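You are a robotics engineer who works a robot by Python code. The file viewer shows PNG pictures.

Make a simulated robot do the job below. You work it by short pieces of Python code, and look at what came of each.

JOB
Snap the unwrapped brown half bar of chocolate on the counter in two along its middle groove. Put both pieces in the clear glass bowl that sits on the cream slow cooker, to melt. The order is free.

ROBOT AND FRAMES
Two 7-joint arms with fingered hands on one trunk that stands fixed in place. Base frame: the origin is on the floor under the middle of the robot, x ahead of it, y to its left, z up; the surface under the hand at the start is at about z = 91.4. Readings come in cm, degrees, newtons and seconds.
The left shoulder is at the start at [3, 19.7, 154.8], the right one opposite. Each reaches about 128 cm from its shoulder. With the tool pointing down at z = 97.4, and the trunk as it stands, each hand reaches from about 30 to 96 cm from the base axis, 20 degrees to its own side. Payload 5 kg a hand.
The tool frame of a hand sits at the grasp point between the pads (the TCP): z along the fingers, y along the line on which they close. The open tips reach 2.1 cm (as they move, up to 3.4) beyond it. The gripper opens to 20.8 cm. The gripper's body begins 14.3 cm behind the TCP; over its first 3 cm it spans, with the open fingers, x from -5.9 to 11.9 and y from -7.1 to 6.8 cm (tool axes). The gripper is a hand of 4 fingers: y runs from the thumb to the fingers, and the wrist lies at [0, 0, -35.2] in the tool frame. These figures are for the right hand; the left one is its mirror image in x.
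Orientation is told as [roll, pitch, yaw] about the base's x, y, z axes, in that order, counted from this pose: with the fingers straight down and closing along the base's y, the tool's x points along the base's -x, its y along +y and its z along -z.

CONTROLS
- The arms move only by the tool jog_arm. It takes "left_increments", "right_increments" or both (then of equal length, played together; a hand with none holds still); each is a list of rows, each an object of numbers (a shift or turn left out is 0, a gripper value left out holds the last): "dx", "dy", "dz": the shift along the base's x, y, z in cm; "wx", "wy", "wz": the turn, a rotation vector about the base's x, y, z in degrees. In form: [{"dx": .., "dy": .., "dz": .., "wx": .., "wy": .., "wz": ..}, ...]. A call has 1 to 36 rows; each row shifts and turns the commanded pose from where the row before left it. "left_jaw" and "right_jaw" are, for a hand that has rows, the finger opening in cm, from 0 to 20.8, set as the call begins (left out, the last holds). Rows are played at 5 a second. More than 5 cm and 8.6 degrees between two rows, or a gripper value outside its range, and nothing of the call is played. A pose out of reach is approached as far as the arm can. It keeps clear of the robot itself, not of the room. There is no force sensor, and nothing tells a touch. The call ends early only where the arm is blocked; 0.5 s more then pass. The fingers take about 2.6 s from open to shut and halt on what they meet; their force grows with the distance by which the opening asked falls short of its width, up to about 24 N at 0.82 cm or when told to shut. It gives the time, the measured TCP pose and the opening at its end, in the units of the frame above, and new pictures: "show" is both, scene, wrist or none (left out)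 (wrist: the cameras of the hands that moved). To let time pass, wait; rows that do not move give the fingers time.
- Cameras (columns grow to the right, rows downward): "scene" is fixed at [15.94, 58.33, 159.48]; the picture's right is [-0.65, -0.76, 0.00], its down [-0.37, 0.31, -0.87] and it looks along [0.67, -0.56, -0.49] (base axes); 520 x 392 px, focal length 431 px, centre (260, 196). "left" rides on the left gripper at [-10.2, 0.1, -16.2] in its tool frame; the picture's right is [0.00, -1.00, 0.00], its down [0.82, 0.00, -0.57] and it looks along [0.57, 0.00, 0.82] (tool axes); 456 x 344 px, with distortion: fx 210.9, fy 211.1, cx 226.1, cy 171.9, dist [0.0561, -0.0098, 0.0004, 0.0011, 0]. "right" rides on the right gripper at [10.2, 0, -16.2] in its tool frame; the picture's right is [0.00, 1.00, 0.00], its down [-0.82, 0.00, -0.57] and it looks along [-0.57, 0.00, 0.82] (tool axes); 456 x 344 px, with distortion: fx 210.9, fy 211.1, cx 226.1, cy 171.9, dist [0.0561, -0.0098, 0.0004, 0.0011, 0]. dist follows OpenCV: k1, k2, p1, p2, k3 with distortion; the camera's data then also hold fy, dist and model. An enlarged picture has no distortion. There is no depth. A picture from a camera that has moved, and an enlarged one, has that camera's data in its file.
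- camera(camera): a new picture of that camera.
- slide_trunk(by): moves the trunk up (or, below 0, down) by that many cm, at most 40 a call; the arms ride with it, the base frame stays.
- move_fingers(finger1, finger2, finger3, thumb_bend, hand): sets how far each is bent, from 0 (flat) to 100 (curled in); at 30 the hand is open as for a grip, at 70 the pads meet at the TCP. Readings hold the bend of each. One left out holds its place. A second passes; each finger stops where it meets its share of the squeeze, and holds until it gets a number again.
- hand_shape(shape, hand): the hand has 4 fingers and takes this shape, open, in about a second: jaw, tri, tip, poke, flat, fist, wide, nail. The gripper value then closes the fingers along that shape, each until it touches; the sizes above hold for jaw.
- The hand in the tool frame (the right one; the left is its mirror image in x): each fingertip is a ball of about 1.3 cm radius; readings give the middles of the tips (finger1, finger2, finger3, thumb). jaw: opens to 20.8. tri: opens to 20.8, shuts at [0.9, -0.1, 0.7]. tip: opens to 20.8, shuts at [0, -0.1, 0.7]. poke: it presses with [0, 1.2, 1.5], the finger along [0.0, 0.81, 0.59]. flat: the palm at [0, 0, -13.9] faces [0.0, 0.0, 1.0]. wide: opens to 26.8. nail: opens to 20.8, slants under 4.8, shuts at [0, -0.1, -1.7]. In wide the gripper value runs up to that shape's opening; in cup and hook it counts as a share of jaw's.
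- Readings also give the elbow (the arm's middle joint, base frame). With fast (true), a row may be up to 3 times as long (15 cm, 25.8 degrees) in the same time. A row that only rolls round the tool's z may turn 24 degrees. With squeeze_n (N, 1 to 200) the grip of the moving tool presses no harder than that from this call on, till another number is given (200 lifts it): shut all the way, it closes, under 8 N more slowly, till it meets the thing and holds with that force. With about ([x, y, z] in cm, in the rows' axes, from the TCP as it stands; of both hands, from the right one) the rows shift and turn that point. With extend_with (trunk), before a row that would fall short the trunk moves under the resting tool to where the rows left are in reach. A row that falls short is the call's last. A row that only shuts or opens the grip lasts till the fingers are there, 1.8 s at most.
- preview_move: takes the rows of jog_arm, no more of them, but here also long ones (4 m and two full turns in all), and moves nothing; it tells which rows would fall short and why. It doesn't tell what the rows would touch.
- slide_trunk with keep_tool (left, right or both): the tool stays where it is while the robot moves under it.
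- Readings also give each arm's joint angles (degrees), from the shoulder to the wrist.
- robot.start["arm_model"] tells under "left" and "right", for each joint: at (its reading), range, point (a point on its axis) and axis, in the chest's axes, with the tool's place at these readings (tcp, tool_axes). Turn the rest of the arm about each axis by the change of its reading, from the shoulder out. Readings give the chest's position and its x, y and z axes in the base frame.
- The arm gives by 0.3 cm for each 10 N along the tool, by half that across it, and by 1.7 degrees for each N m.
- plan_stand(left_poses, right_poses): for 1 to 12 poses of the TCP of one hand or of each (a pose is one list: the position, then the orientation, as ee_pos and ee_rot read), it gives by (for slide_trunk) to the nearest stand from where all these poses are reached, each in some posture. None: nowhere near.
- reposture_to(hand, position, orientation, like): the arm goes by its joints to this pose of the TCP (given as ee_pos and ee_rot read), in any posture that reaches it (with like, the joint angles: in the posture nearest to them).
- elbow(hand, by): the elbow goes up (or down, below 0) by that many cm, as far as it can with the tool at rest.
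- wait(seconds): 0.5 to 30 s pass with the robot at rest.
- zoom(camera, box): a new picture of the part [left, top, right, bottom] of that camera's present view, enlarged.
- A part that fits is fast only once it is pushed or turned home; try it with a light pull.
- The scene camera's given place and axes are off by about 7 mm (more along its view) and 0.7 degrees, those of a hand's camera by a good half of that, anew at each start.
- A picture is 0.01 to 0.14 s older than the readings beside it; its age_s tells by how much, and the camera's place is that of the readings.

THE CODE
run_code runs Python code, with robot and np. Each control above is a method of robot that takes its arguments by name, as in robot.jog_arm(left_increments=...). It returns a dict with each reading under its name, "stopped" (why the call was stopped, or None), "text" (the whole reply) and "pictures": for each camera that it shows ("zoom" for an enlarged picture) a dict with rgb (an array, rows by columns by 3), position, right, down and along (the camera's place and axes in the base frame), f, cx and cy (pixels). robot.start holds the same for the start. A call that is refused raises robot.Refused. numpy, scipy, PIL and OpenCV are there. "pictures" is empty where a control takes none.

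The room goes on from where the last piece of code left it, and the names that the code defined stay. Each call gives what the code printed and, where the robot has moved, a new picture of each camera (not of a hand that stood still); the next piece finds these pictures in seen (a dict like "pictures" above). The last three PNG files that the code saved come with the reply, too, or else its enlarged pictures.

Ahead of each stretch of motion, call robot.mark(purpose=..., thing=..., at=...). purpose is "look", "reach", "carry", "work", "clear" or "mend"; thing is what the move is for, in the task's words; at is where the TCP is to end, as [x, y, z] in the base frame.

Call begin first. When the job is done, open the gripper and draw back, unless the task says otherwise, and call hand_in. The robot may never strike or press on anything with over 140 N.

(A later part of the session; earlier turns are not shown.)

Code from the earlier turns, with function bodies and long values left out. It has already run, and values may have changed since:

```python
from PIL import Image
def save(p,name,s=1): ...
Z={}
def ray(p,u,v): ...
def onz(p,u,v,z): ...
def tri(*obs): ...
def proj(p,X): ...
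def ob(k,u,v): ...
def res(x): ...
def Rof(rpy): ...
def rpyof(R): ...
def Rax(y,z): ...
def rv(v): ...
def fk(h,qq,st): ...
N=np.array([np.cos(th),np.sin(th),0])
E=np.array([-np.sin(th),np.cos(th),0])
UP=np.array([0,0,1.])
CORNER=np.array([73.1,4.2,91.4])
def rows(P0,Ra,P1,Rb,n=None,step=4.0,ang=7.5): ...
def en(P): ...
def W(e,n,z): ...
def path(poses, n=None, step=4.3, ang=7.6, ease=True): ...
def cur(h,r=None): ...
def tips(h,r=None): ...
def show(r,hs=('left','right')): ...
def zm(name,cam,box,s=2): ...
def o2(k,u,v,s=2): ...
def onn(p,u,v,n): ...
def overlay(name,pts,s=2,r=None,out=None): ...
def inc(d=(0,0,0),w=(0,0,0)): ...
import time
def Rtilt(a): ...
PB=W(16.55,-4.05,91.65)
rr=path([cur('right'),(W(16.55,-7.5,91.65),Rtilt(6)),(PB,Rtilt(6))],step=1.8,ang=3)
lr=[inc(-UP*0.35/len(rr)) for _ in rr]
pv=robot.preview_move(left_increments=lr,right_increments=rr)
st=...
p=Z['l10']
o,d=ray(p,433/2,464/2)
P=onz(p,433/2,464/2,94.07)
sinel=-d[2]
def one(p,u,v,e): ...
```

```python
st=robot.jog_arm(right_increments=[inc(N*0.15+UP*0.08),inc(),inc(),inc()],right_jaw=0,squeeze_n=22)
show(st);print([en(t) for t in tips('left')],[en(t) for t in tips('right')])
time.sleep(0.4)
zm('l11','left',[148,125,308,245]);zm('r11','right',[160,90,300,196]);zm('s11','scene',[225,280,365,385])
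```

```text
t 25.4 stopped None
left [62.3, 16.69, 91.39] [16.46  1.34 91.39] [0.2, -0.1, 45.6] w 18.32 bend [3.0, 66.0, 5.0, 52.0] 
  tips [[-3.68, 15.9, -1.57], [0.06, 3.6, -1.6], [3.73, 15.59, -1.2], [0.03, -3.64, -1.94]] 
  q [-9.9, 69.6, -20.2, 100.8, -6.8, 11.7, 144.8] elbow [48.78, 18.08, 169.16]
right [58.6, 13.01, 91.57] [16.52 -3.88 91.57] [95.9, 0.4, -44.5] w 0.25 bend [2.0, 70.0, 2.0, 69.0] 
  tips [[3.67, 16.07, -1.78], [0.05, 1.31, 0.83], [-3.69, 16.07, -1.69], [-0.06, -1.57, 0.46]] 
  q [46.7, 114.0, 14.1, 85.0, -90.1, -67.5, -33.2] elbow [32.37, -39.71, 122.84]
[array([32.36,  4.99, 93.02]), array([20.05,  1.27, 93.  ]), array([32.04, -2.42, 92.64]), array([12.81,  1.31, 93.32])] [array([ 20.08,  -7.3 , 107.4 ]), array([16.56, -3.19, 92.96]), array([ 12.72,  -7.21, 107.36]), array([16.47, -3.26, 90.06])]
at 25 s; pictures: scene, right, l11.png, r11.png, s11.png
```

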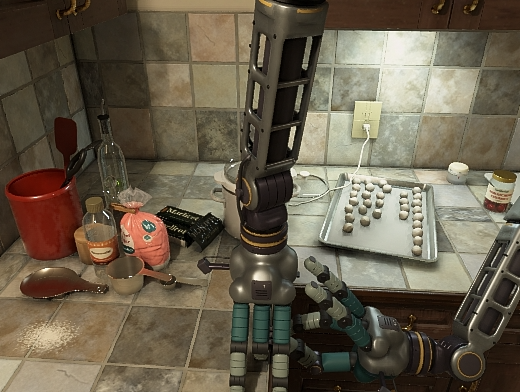

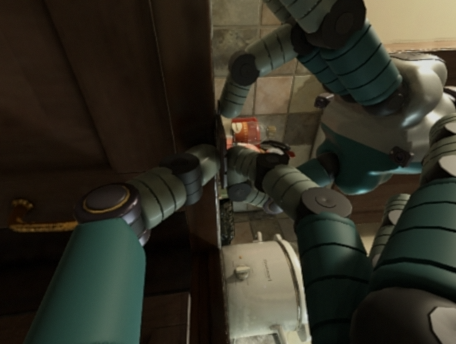

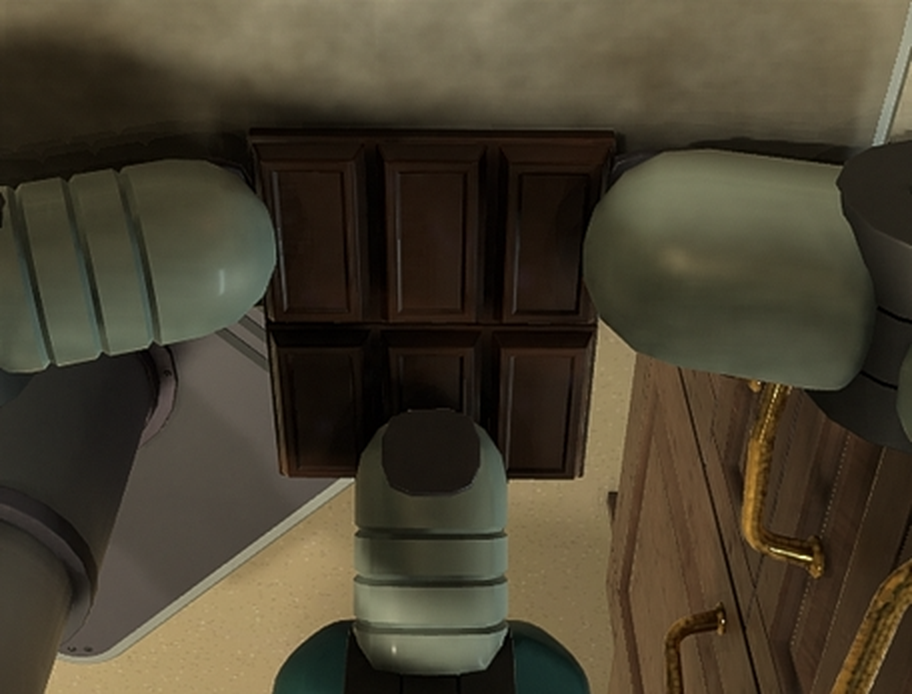

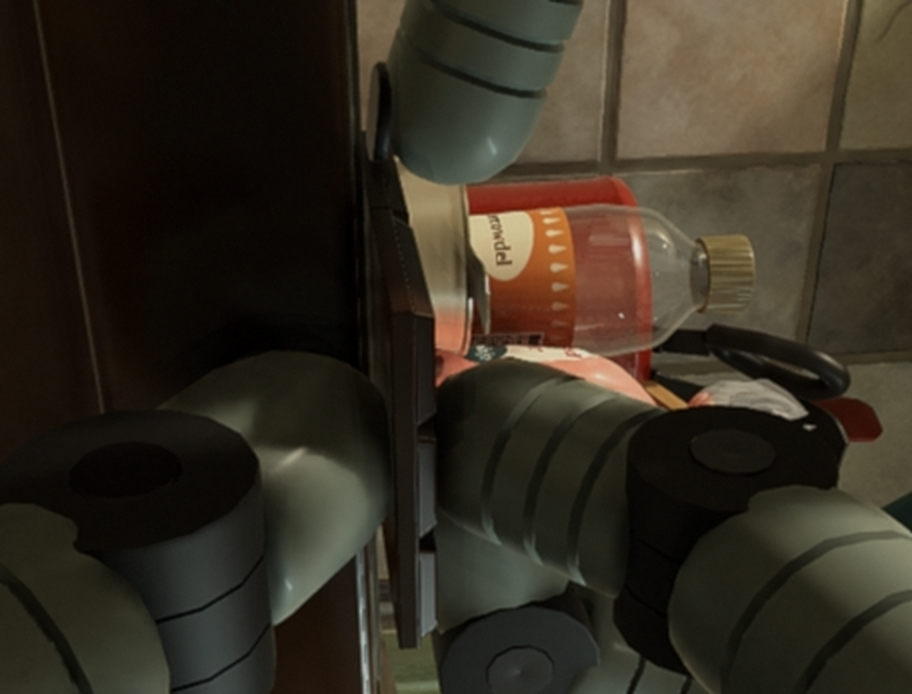

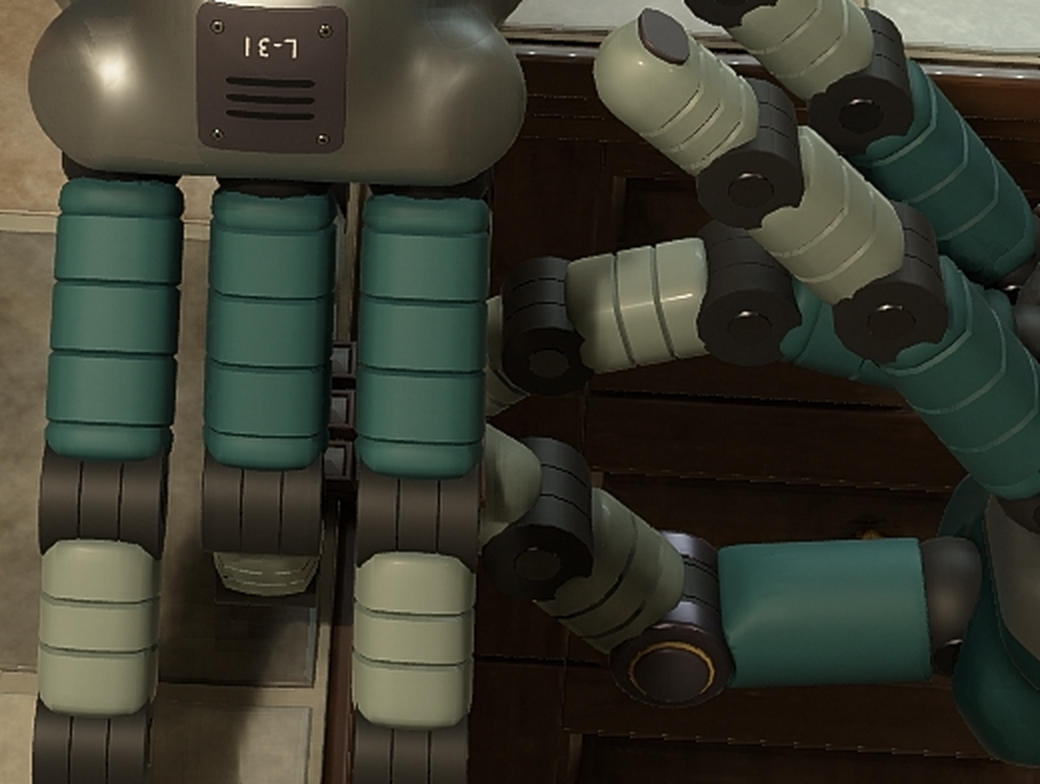

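```python
def bend(th,dz,n,back=0.0):
    P0,Ra=cur('right');Gv=W(16.5,-0.75,91.5);ps=[]
    for i in range(n+1):
        Rk=rv(-E*th*i/n);ps.append((Gv+Rk@(P0-Gv)-UP*dz*i/n-N*back*i/n,Rk@Ra))
    out=[]
    for a,b in zip(ps[:-1],ps[1:]): out+=rows(*a,*b,n=1)
    return out
for th in (8,12,18):
    print(th,robot.preview_move(right_increments=bend(th,0.3,6))['text'])
```

```text
8 every row is in reach
right fingertips at the last pose, as now bent (base frame): [[52.2, 11.8, 106.1], [58.9, 13.4, 92.4], [57.5, 6.6, 106.1], [59.2, 13.7, 89.5]]
12 every row is in reach
right fingertips at the last pose, as now bent (base frame): [[51.5, 11.1, 105.4], [58.9, 13.4, 92.2], [56.8, 5.9, 105.4], [59.3, 13.8, 89.3]]
18 right hand would fall short: row 5, 6 (row 5: joint 2 at its end (1 is at the shoulder); short by 0.3 cm and 3.0 degrees; the last pose is in reach with the trunk moved by -10.0 cm; with extend_with the robot looks for a place from which the rows are in reach)
right fingertips at the last pose, as now bent (base frame): [[50.5, 10.0, 104.4], [58.8, 13.3, 91.9], [55.8, 4.9, 104.4], [59.4, 14.0, 89.1]]
at 25 s; pictures: scene
```

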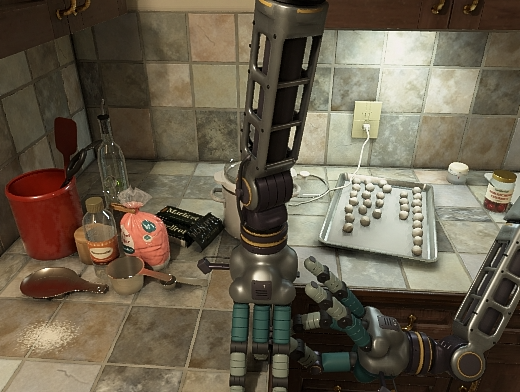

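```python
robot.mark(purpose='work',thing='half bar of chocolate',at=[float(x) for x in W(16.5,-3.85,90.7)])
st=robot.jog_arm(right_increments=bend(9,0.35,6))
show(st);print([en(t) for t in tips('left')],[en(t) for t in tips('right')])
time.sleep(0.4)
zm('l12','left',[148,125,308,245]);zm('r12','right',[160,90,300,196]);zm('s12','scene',[225,280,365,385])
```

```text
t 27.2 stopped None
left [62.31, 16.67, 91.36] [16.44  1.33 91.36] [0.2, -0.1, 45.7] w 18.68 bend [1.0, 66.0, 4.0, 52.0] 
  tips [[-3.72, 16.3, -1.91], [0.02, 3.62, -1.63], [3.73, 15.59, -1.2], [0.03, -3.64, -1.94]] 
  q [-9.9, 69.6, -20.2, 100.8, -6.8, 11.7, 144.8] elbow [48.73, 17.95, 169.24]
right [58.53, 13.09, 91.29] [16.62 -3.87 91.29] [103.7, 0.2, -44.2] w 0.24 bend [26.0, 69.0, 26.0, 70.0] 
  tips [[3.73, 12.47, 0.61], [-0.01, 1.58, 0.97], [-3.65, 12.44, 0.64], [0.03, -1.28, 0.36]] 
  q [29.7, 117.7, 1.4, 74.0, -77.6, -90.5, -25.4] elbow [38.17, -29.39, 123.69]
[array([32.74,  4.99, 93.33]), array([20.05,  1.3 , 93.  ]), array([32.01, -2.46, 92.61]), array([12.79,  1.31, 93.29])] [array([ 20.3 ,  -6.25, 103.56]), array([16.61, -3.3 , 93.05]), array([ 12.92,  -6.18, 103.51]), array([16.66, -3.22, 90.13])]
at 27 s; pictures: scene, right, left, l12.png, r12.png, s12.png
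```

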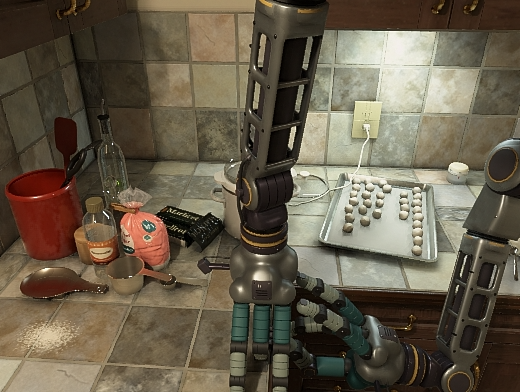

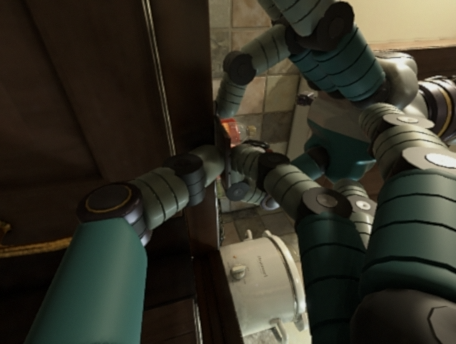

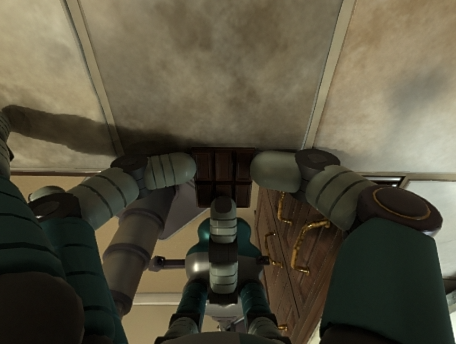

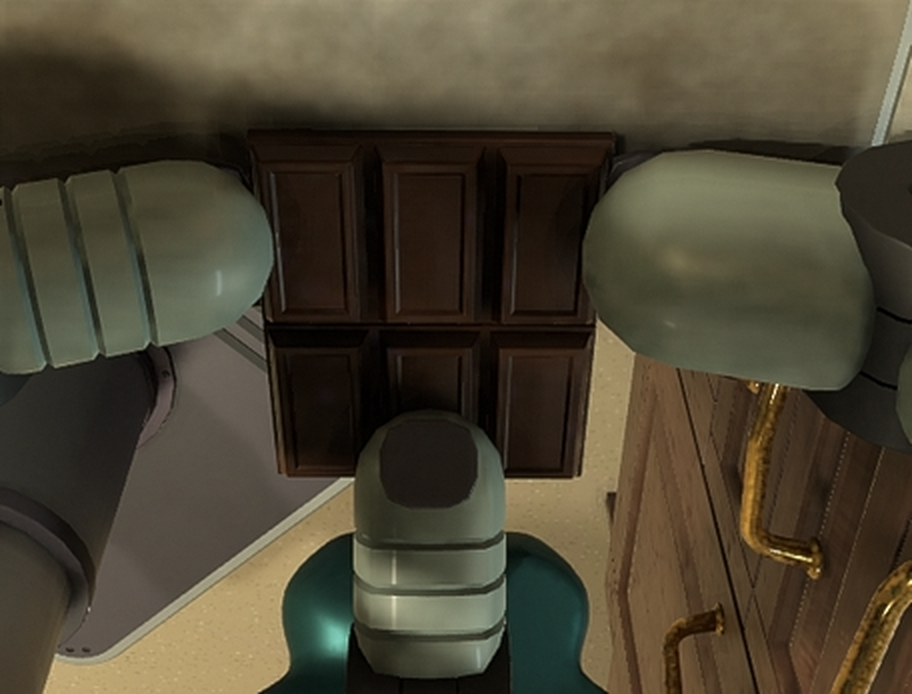

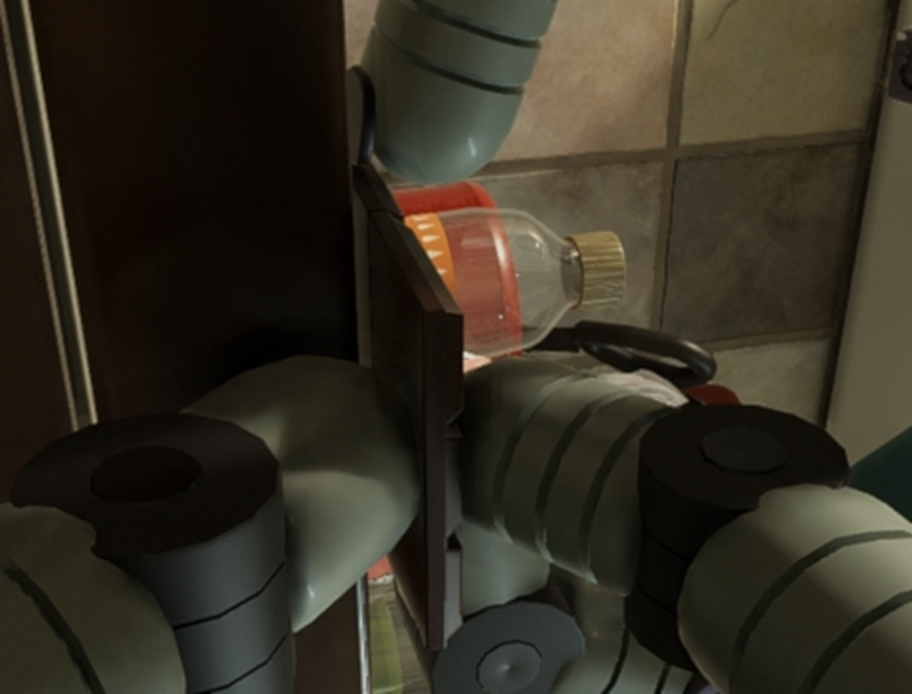

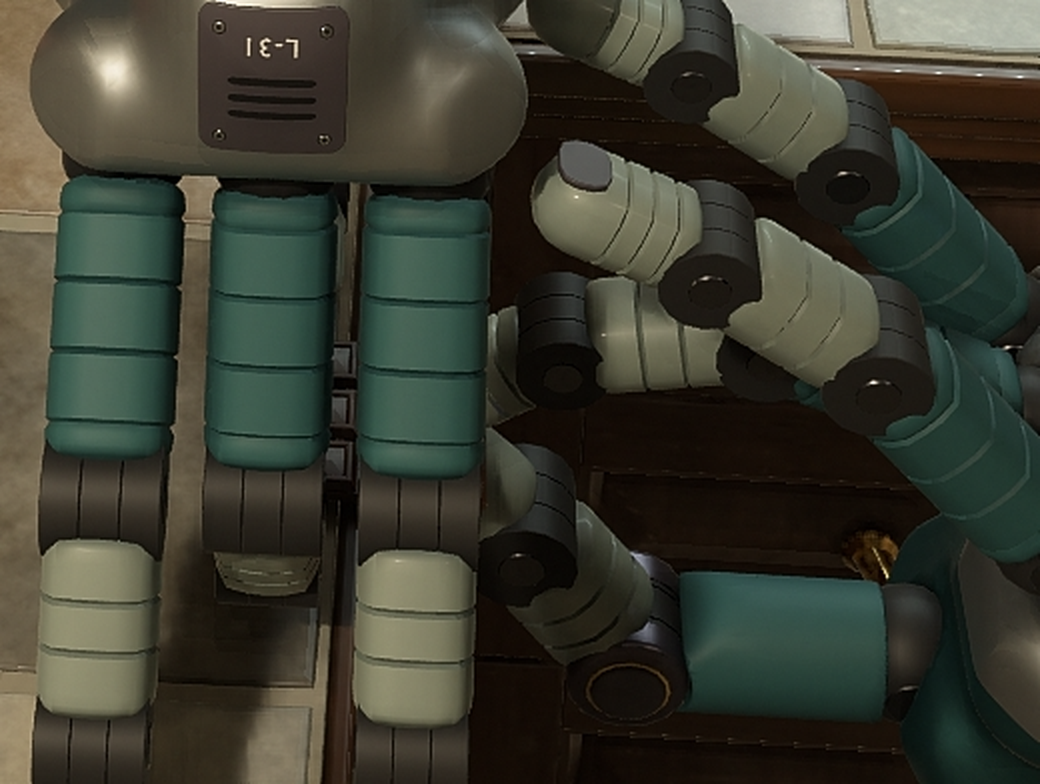

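```python
rr=[inc(-UP*0.12,E*0.25) for _ in range(5)]
lr=[inc(-UP*0.15),inc(-UP*0.1),inc(),inc(),inc()]
pv=robot.preview_move(left_increments=lr,right_increments=rr);print(pv['text'])
if 'every row is in reach' in pv['text']:
    st=robot.jog_arm(left_increments=lr,right_increments=rr)
    show(st);print([en(t) for t in tips('left')],[en(t) for t in tips('right')])
    time.sleep(0.4)
    zm('l13','left',[148,125,308,245]);zm('r13','right',[160,90,300,196]);zm('s13','scene',[225,280,365,385])
```

```text
every row is in reach
left fingertips at the last pose, as now bent (base frame): [[53.2, 30.8, 92.5], [59.7, 19.3, 92.3], [48.6, 25.1, 91.8], [64.9, 14.3, 92.5]]
right fingertips at the last pose, as now bent (base frame): [[54.5, 14.1, 102.6], [59.0, 13.4, 92.1], [59.8, 8.9, 102.6], [59.1, 13.5, 89.2]]
t 28.6 stopped None
left [62.35, 16.79, 91.24] [16.49  1.45 91.24] [0.1, -0.2, 45.7] w 18.81 bend [0.0, 66.0, 6.0, 52.0] 
  tips [[-3.69, 16.28, -2.0], [0.02, 3.62, -1.63], [3.66, 15.25, -0.99], [0.03, -3.64, -1.94]] 
  q [-9.8, 69.7, -20.2, 100.7, -6.7, 11.6, 144.8] elbow [48.6, 17.77, 168.81]
right [58.47, 13.15, 90.91] [16.71 -3.87 90.91] [103.2, 0.1, -44.2] w 0.19 bend [26.0, 68.0, 26.0, 71.0] 
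  tips [[3.73, 12.47, 0.61], [0.0, 1.69, 0.93], [-3.65, 12.44, 0.64], [0.04, -0.98, 0.29]] 
  q [29.7, 117.6, 1.2, 74.0, -77.4, -90.1, -25.4] elbow [38.17, -29.39, 123.69]
[array([32.78,  5.07, 93.28]), array([20.11,  1.41, 92.88]), array([31.73, -2.27, 92.24]), array([12.85,  1.42, 93.17])] [array([ 20.4 ,  -6.14, 103.2 ]), array([16.71, -3.35, 92.77]), array([ 13.03,  -6.07, 103.16]), array([16.75, -3.36, 90.02])]
at 29 s; pictures: scene, right, l13.png, r13.png, s13.png
```

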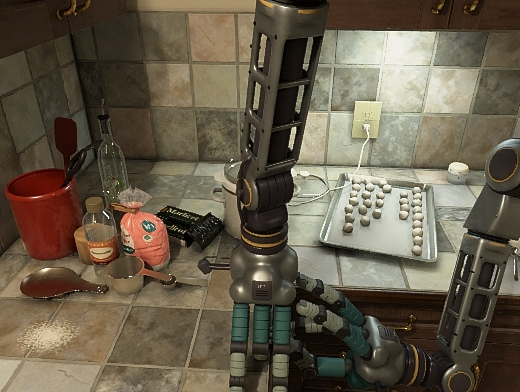

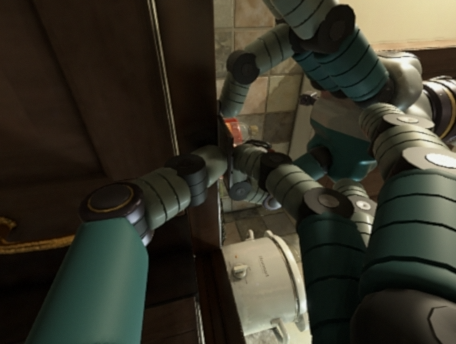

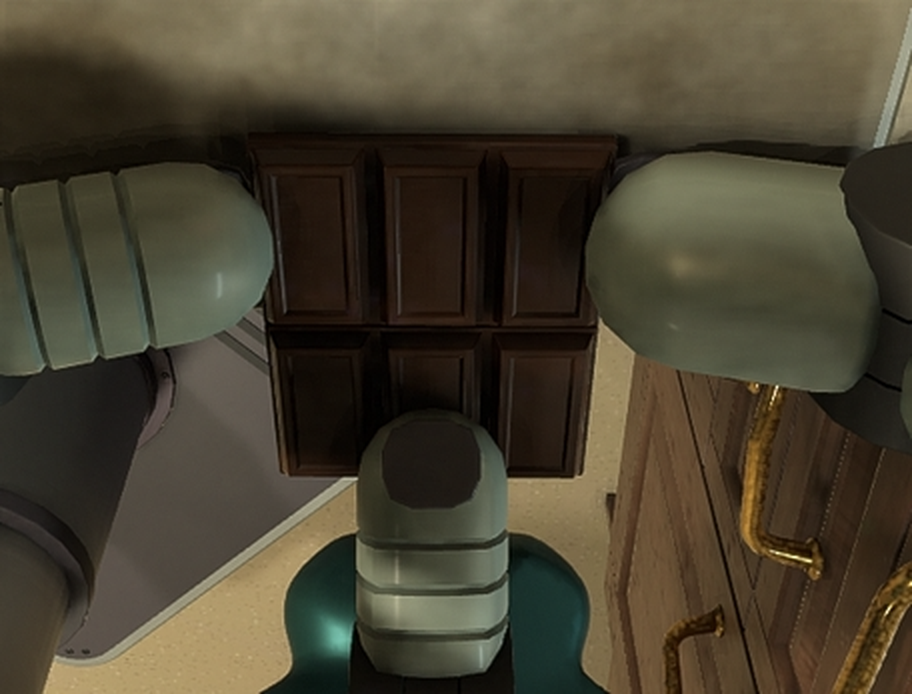

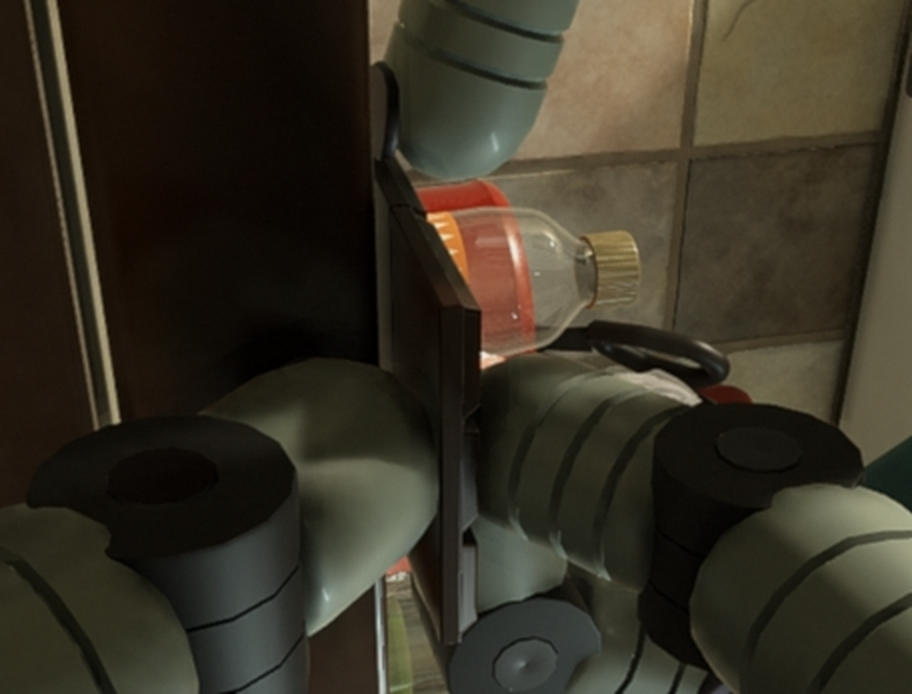

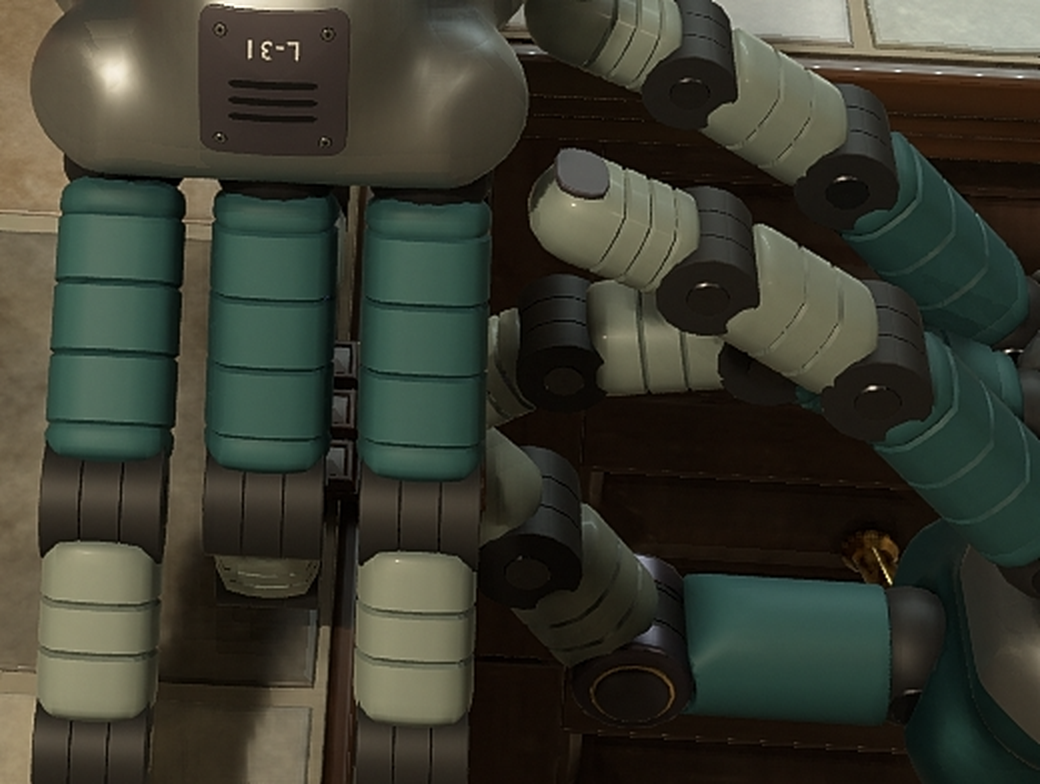

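```python
def zmb(name,cam,box,s=2,g=0.55):
    Z[name]=robot.zoom(camera=cam,box=box)['pictures']['zoom']
    a=(np.asarray(Z[name]['rgb'])/255.)**g*255
    im=Image.fromarray(a.astype(np.uint8));im.resize((im.width*s,im.height*s),Image.LANCZOS).save(name+'.png')
zmb('r13b','right',[195,105,265,158]);zmb('l13b','left',[185,143,265,213]);zmb('s13b','scene',[250,320,295,354])
print(st['chest position'],st['chest axes'])
```

```text
[0.25, -0.19, 154.72] [[1.0, 0.0, -0.0023], [0.0, 1.0, 0.0004], [0.0023, -0.0004, 1.0]]
at 29 s; pictures: r13b.png, l13b.png, s13b.png
```

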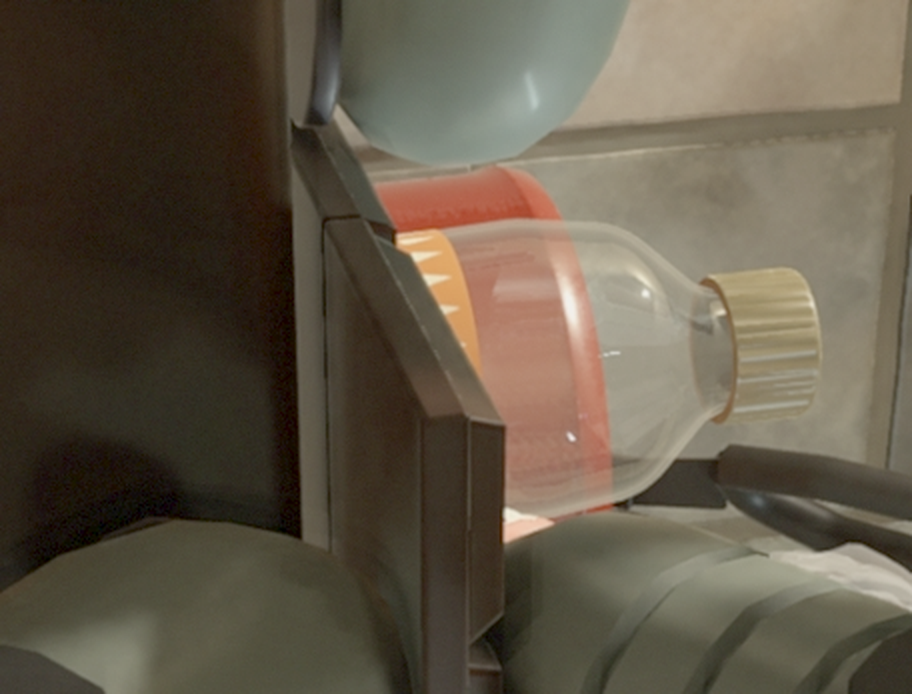

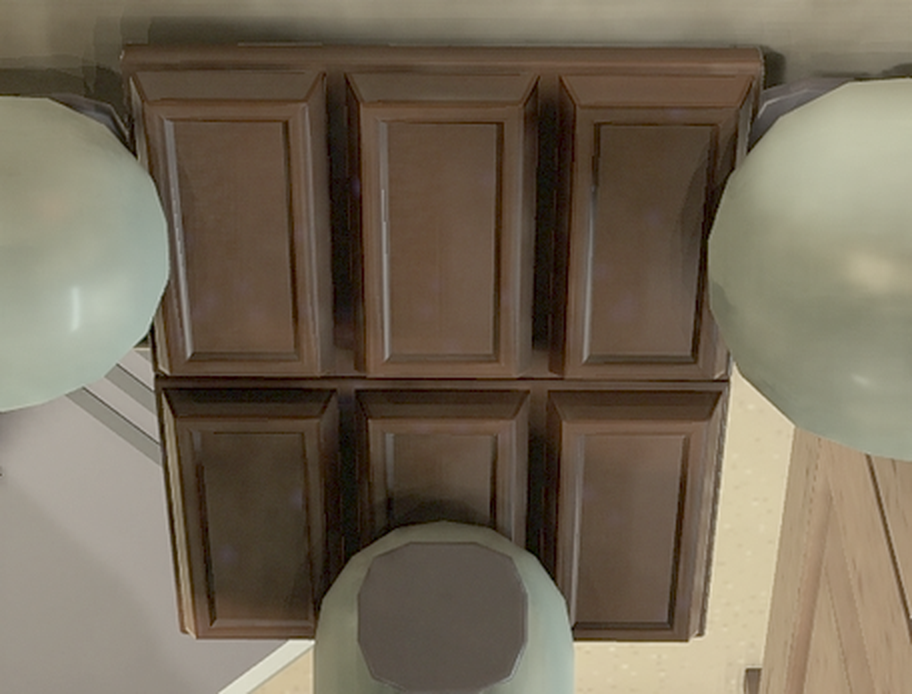

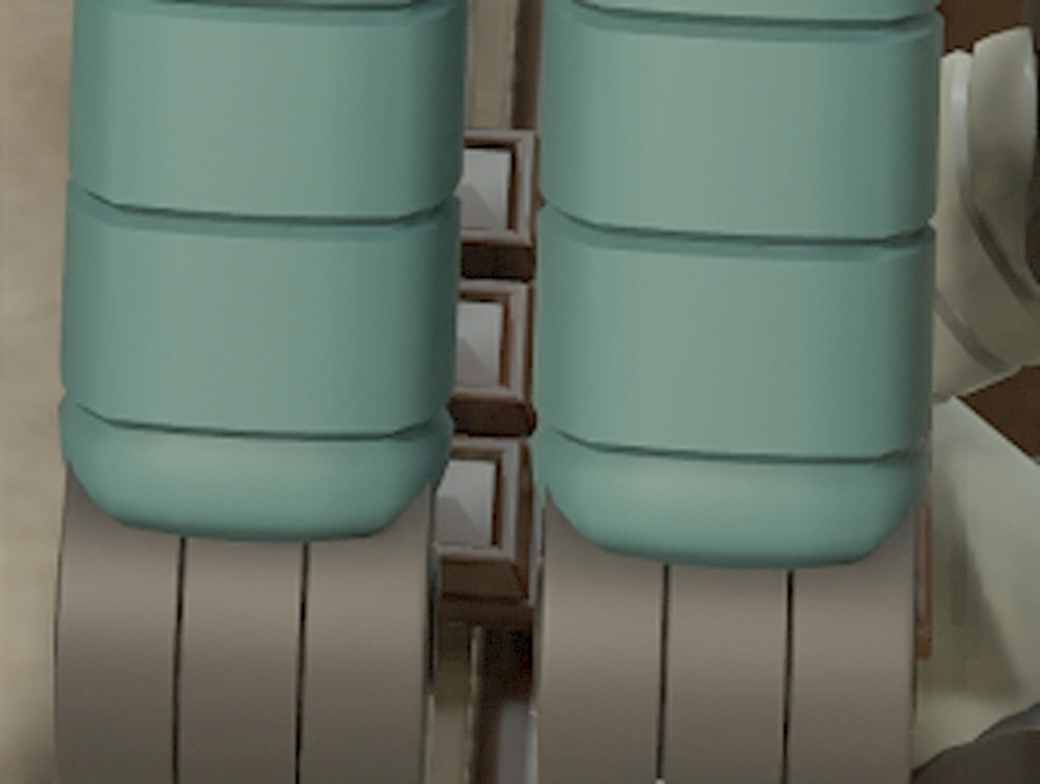

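```python
rr=[inc(-UP*0.13,E*0.22) for _ in range(5)]
lr=[inc(-UP*0.1),inc(-UP*0.1),inc(),inc(),inc()]
pv=robot.preview_move(left_increments=lr,right_increments=rr);print(pv['text'])
if 'every row is in reach' in pv['text']:
    st=robot.jog_arm(left_increments=lr,right_increments=rr)
    show(st);print([en(t) for t in tips('left')],[en(t) for t in tips('right')],st['chest position'],st['chest axes'])
    time.sleep(0.4)
    zmb('r14','right',[175,95,285,178]);zmb('l14','left',[175,135,275,220]);zm('s14','scene',[225,280,365,385])
```

```text
every row is in reach
left fingertips at the last pose, as now bent (base frame): [[53.2, 30.8, 92.4], [59.7, 19.3, 92.1], [48.8, 24.8, 91.4], [64.9, 14.3, 92.3]]
right fingertips at the last pose, as now bent (base frame): [[54.7, 14.3, 102.0], [59.1, 13.5, 91.6], [60.0, 9.1, 102.0], [59.0, 13.4, 88.8]]
t 29.9 stopped None
left [62.28, 16.7, 91.21] [16.48  1.33 91.21] [0.1, -0.3, 45.7] w 18.82 bend [0.0, 66.0, 4.0, 51.0] 
  tips [[-3.69, 16.28, -2.0], [0.01, 3.54, -1.79], [3.72, 15.6, -1.31], [0.0, -3.67, -1.98]] 
  q [-9.8, 69.8, -20.2, 100.6, -6.7, 11.6, 144.7] elbow [48.8, 17.71, 168.92]
right [58.54, 12.96, 90.53] [16.52 -3.96 90.53] [102.2, -0.2, -44.3] w 0.25 bend [26.0, 66.0, 26.0, 73.0] 
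  tips [[3.73, 12.47, 0.61], [-0.01, 2.09, 1.13], [-3.65, 12.44, 0.64], [0.0, -0.5, 0.15]] 
  q [29.8, 117.6, 1.1, 74.2, -76.8, -89.5, -25.8] elbow [38.09, -29.46, 123.46]
[array([32.77,  4.95, 93.26]), array([20.02,  1.3 , 93.01]), array([32.06, -2.45, 92.53]), array([12.81,  1.33, 93.18])] [array([ 20.29,  -6.01, 102.83]), array([16.53, -3.29, 92.81]), array([ 12.91,  -5.95, 102.84]), array([16.52, -3.7 , 90.07])] [0.34, -0.12, 154.73] [[1.0, 0.0, -0.0017], [0.0, 1.0, 0.0006], [0.0017, -0.0006, 1.0]]
at 30 s; pictures: scene, right, r14.png, l14.png, s14.png
```

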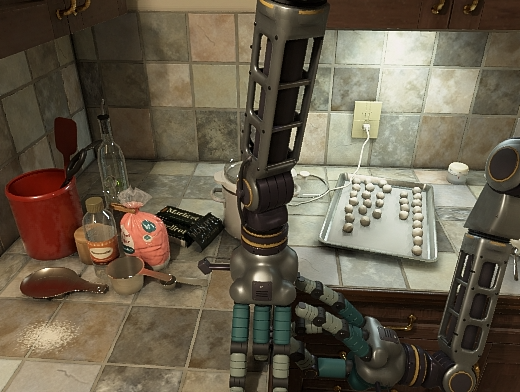

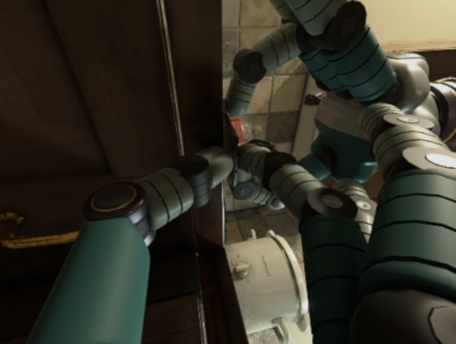

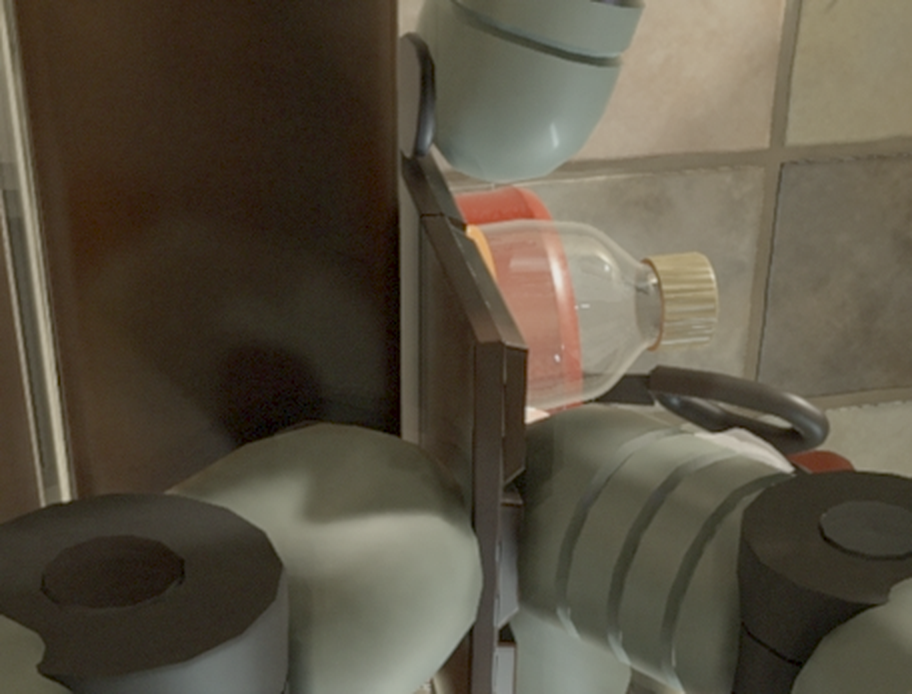

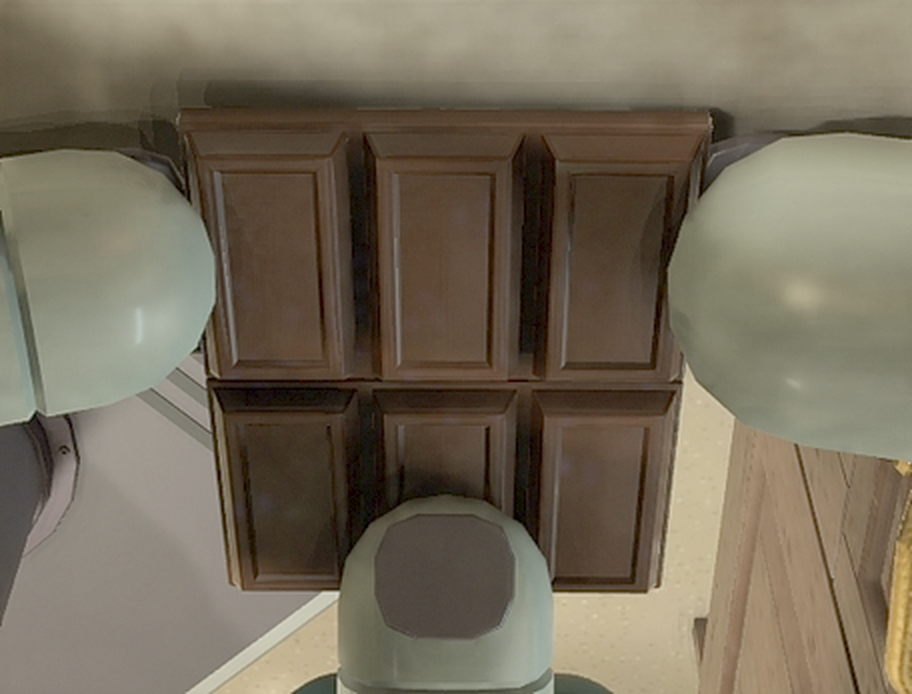

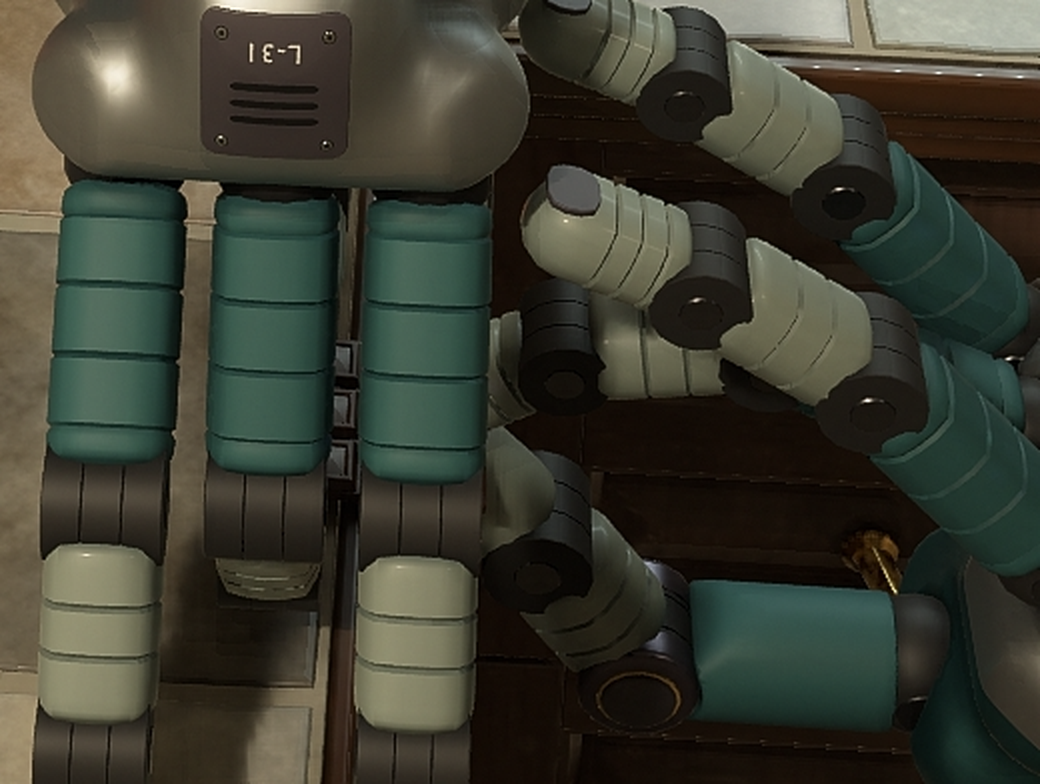

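```python
robot.mark(purpose='mend',thing='half bar of chocolate',at=[float(x) for x in W(16.5,-3.9,91.4)])
st=robot.jog_arm(right_increments=[inc(UP*0.35,-E*0.2) for _ in range(4)])
show(st);print([en(t) for t in tips('left')],[en(t) for t in tips('right')],st['chest position'],st['chest axes'])
time.sleep(0.4)
zmb('r15','right',[175,95,285,178]);zmb('l15','left',[175,135,275,220])
```

```text
t 31.0 stopped None
left [62.36, 16.76, 91.0] [16.46  1.43 91.  ] [0.2, -0.1, 45.6] w 18.82 bend [0.0, 66.0, 6.0, 51.0] 
  tips [[-3.69, 16.28, -2.0], [0.01, 3.54, -1.79], [3.81, 15.34, -0.92], [0.0, -3.67, -1.98]] 
  q [-9.8, 69.8, -20.2, 100.7, -6.7, 11.6, 144.7] elbow [48.81, 18.0, 168.87]
right [58.49, 12.96, 90.93] [16.56 -3.99 90.93] [101.8, 0.0, -44.4] w 0.21 bend [26.0, 68.0, 26.0, 71.0] 
  tips [[3.73, 12.47, 0.61], [0.04, 1.71, 1.0], [-3.65, 12.44, 0.64], [0.05, -0.89, 0.2]] 
  q [29.7, 116.5, 1.1, 76.3, -76.5, -89.3, -26.7] elbow [38.52, -30.08, 124.38]
[array([32.74,  5.09, 93.06]), array([20.  ,  1.41, 92.8 ]), array([31.79, -2.41, 91.97]), array([12.79,  1.43, 92.97])] [array([ 20.29,  -5.95, 103.26]), array([16.6 , -3.36, 92.81]), array([ 12.91,  -5.9 , 103.24]), array([16.61, -3.61, 90.1 ])] [0.56, -0.09, 154.63] [[1.0, 0.0, -0.0032], [0.0, 1.0, 0.0003], [0.0032, -0.0003, 1.0]]
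at 31 s; pictures: scene, right, r15.png, l15.png
```

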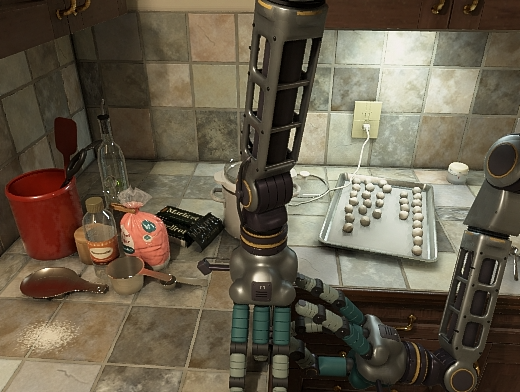

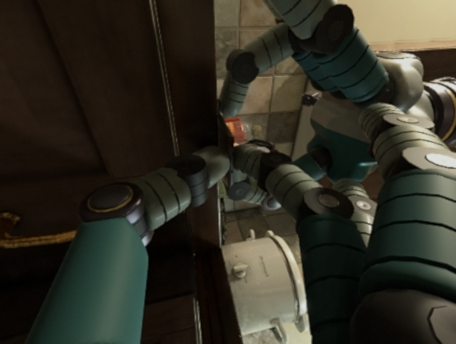

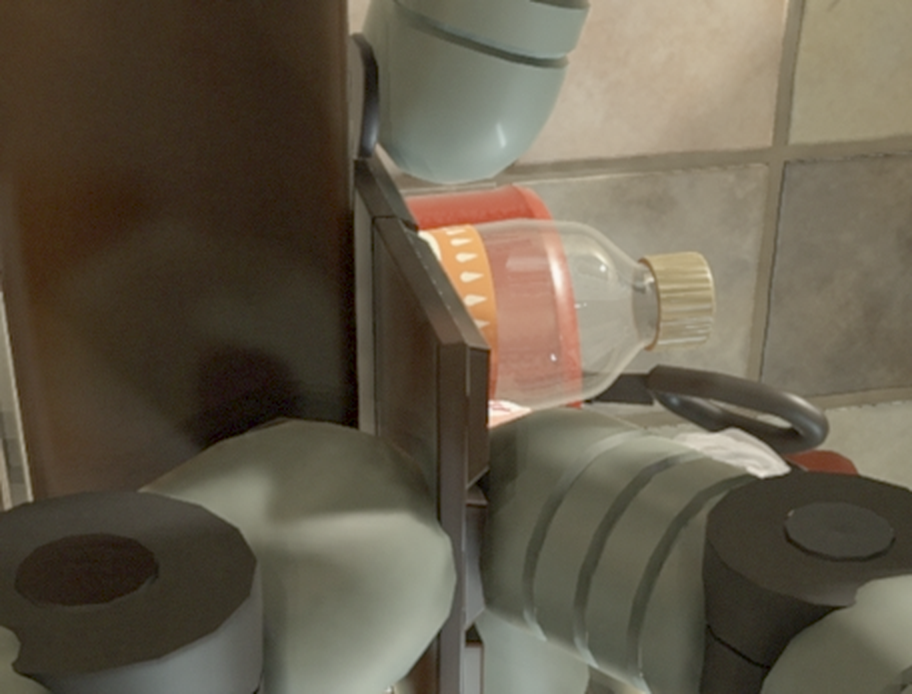

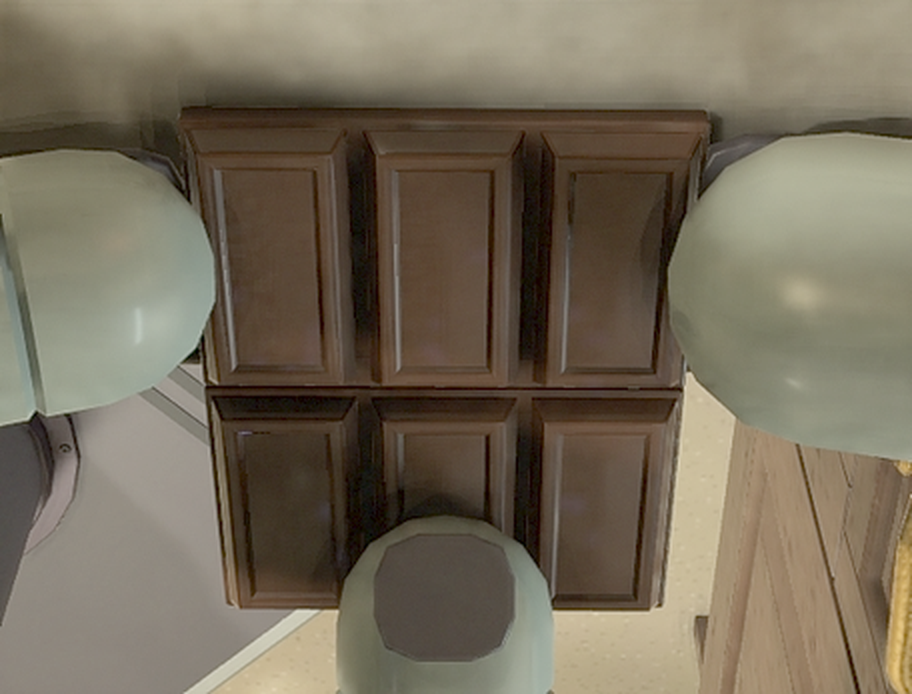

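```python
import matplotlib; matplotlib.use('Agg'); import matplotlib.pyplot as plt
zmb('r15b','right',[195,105,265,158])
fig,axs=plt.subplots(3,1,figsize=(12,10))
for a,(k,row) in zip(axs,[('r13b',230),('r14',195),('r15',195)]):
    im=np.asarray(Z[k]['rgb']).astype(float)[row-8:row+8].mean((0,2));a.plot(im**0.5,'.-');a.set_xlim(130,275);a.set_title(k);a.grid();a.set_xticks(range(130,276,5))
plt.tight_layout();plt.savefig('prof.png')
for k in ['r10','r11','r12','r13b','r14','r15']:
    p=Z[k];print(k,en(np.array(p['position'])),np.array(p['along'])*100,p['f'],p['cx'],p['cy'])
```

```text
Traceback (most recent call last):
  File "code31", line 1, in <module>
    import matplotlib; matplotlib.use('Agg'); import matplotlib.pyplot as plt
    ^^^^^^^^^^^^^^^^^
ModuleNotFoundError: No module named 'matplotlib'
at 31 s; pictures: none, as the robot has not moved
```

```python
zmb('r15b','right',[195,105,265,158])
for k,row,x0,x1 in [('r14',195,194,245),('r15',195,172,226),('r13b',230,142,218),('r15b',230,138,215)]:
    im=np.asarray(Z[k]['rgb']).astype(float)[row-6:row+6].mean((0,2));print(k,' '.join(f'{x}:{im[x]:.0f}' for x in range(x0,x1)))
for k in ['r10','r11','r12','r13b','r14','r15']:
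    p=Z[k];print(k,en(np.array(p['position'])),np.array(p['along'])*100,p['f'],p['cx'],p['cy'])
save(Z['r14'],'r14raw.png',2)
for k in ['r14','r15']:
    a=(np.asarray(Z[k]['rgb'])/255.)**0.5*255;x0=175 if k=='r14' else 155
    Image.fromarray(a[0:220,x0:x0+110].astype(np.uint8)).resize((440,880),Image.LANCZOS).save(k+'c.png')
c=Image.new('RGB',(880,880));c.paste(Image.open('r14c.png'),(0,0));c.paste(Image.open('r15c.png'),(440,0));c.save('cmp.png')
```

```text
r14 194:2 195:2 196:2 197:1 198:1 199:1 200:17 201:39 202:40 203:38 204:36 205:34 206:32 207:28 208:25 209:14 210:10 211:14 212:14 213:14 214:16 215:16 216:16 217:14 218:14 219:13 220:13 221:12 222:12 223:12 224:12 225:12 226:12 227:11 228:12 229:11 230:11 231:11 232:11 233:11 234:13 235:15 236:13 237:9 238:11 239:11 240:11 241:12 242:12 243:12 244:13
r15 172:3 173:2 174:2 175:1 176:1 177:1 178:3 179:21 180:39 181:37 182:35 183:33 184:31 185:28 186:24 187:11 188:14 189:16 190:16 191:17 192:18 193:19 194:18 195:16 196:16 197:16 198:16 199:15 200:15 201:14 202:13 203:13 204:13 205:12 206:12 207:11 208:12 209:12 210:12 211:12 212:12 213:12 214:12 215:13 216:14 217:15 218:9 219:9 220:13 221:13 222:14 223:14 224:14 225:14
r13b 142:2 143:2 144:2 145:1 146:1 147:1 148:2 149:8 150:28 151:39 152:39 153:38 154:37 155:36 156:35 157:34 158:33 159:32 160:29 161:26 162:23 163:14 164:12 165:21 166:20 167:18 168:18 169:19 170:19 171:18 172:16 173:15 174:14 175:13 176:12 177:12 178:12 179:12 180:12 181:12 182:11 183:12 184:12 185:12 186:12 187:12 188:12 189:12 190:11 191:11 192:11 193:10 194:10 195:10 196:10 197:10 198:10 199:10 200:10 201:11 202:11 203:11 204:11 205:11 206:11 207:12 208:14 209:16 210:11 211:9 212:11 213:12 214:13 215:14 216:14 217:14
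r15b 138:3 139:3 140:2 141:2 142:2 143:2 144:1 145:1 146:1 147:1 148:2 149:2 150:4 151:18 152:33 153:34 154:32 155:31 156:30 157:29 158:28 159:27 160:25 161:22 162:19 163:11 164:6 165:15 166:17 167:16 168:16 169:16 170:17 171:16 172:14 173:13 174:12 175:12 176:11 177:11 178:11 179:11 180:11 181:10 182:10 183:10 184:9 185:9 186:9 187:8 188:8 189:8 190:8 191:8 192:7 193:7 194:7 195:7 196:7 197:7 198:7 199:8 200:7 201:7 202:7 203:7 204:7 205:7 206:7 207:7 208:7 209:8 210:8 211:9 212:7 213:5 214:6
r10 [ 26.76 -20.16  89.95] [98.02 18.12  7.93] 691.8 215.6 267.1
r11 [ 26.69 -19.99  90.17] [98.09 17.93  7.54] 691.8 215.6 267.1
r12 [ 26.58 -19.59  87.51] [96.7  17.22 18.8 ] 691.8 215.6 267.1
r13b [ 26.59 -19.81  87.3 ] [96.75 17.42 18.35] 1377.4 202.7 435.7
r14 [ 26.58 -19.8   87.13] [96.9  17.53 17.4 ] 878.0 212.0 319.5
r15 [ 26.68 -19.93  87.77] [97.04 17.64 16.51] 878.0 212.0 319.5
at 31 s; pictures: r14c.png, r15c.png, cmp.png
```

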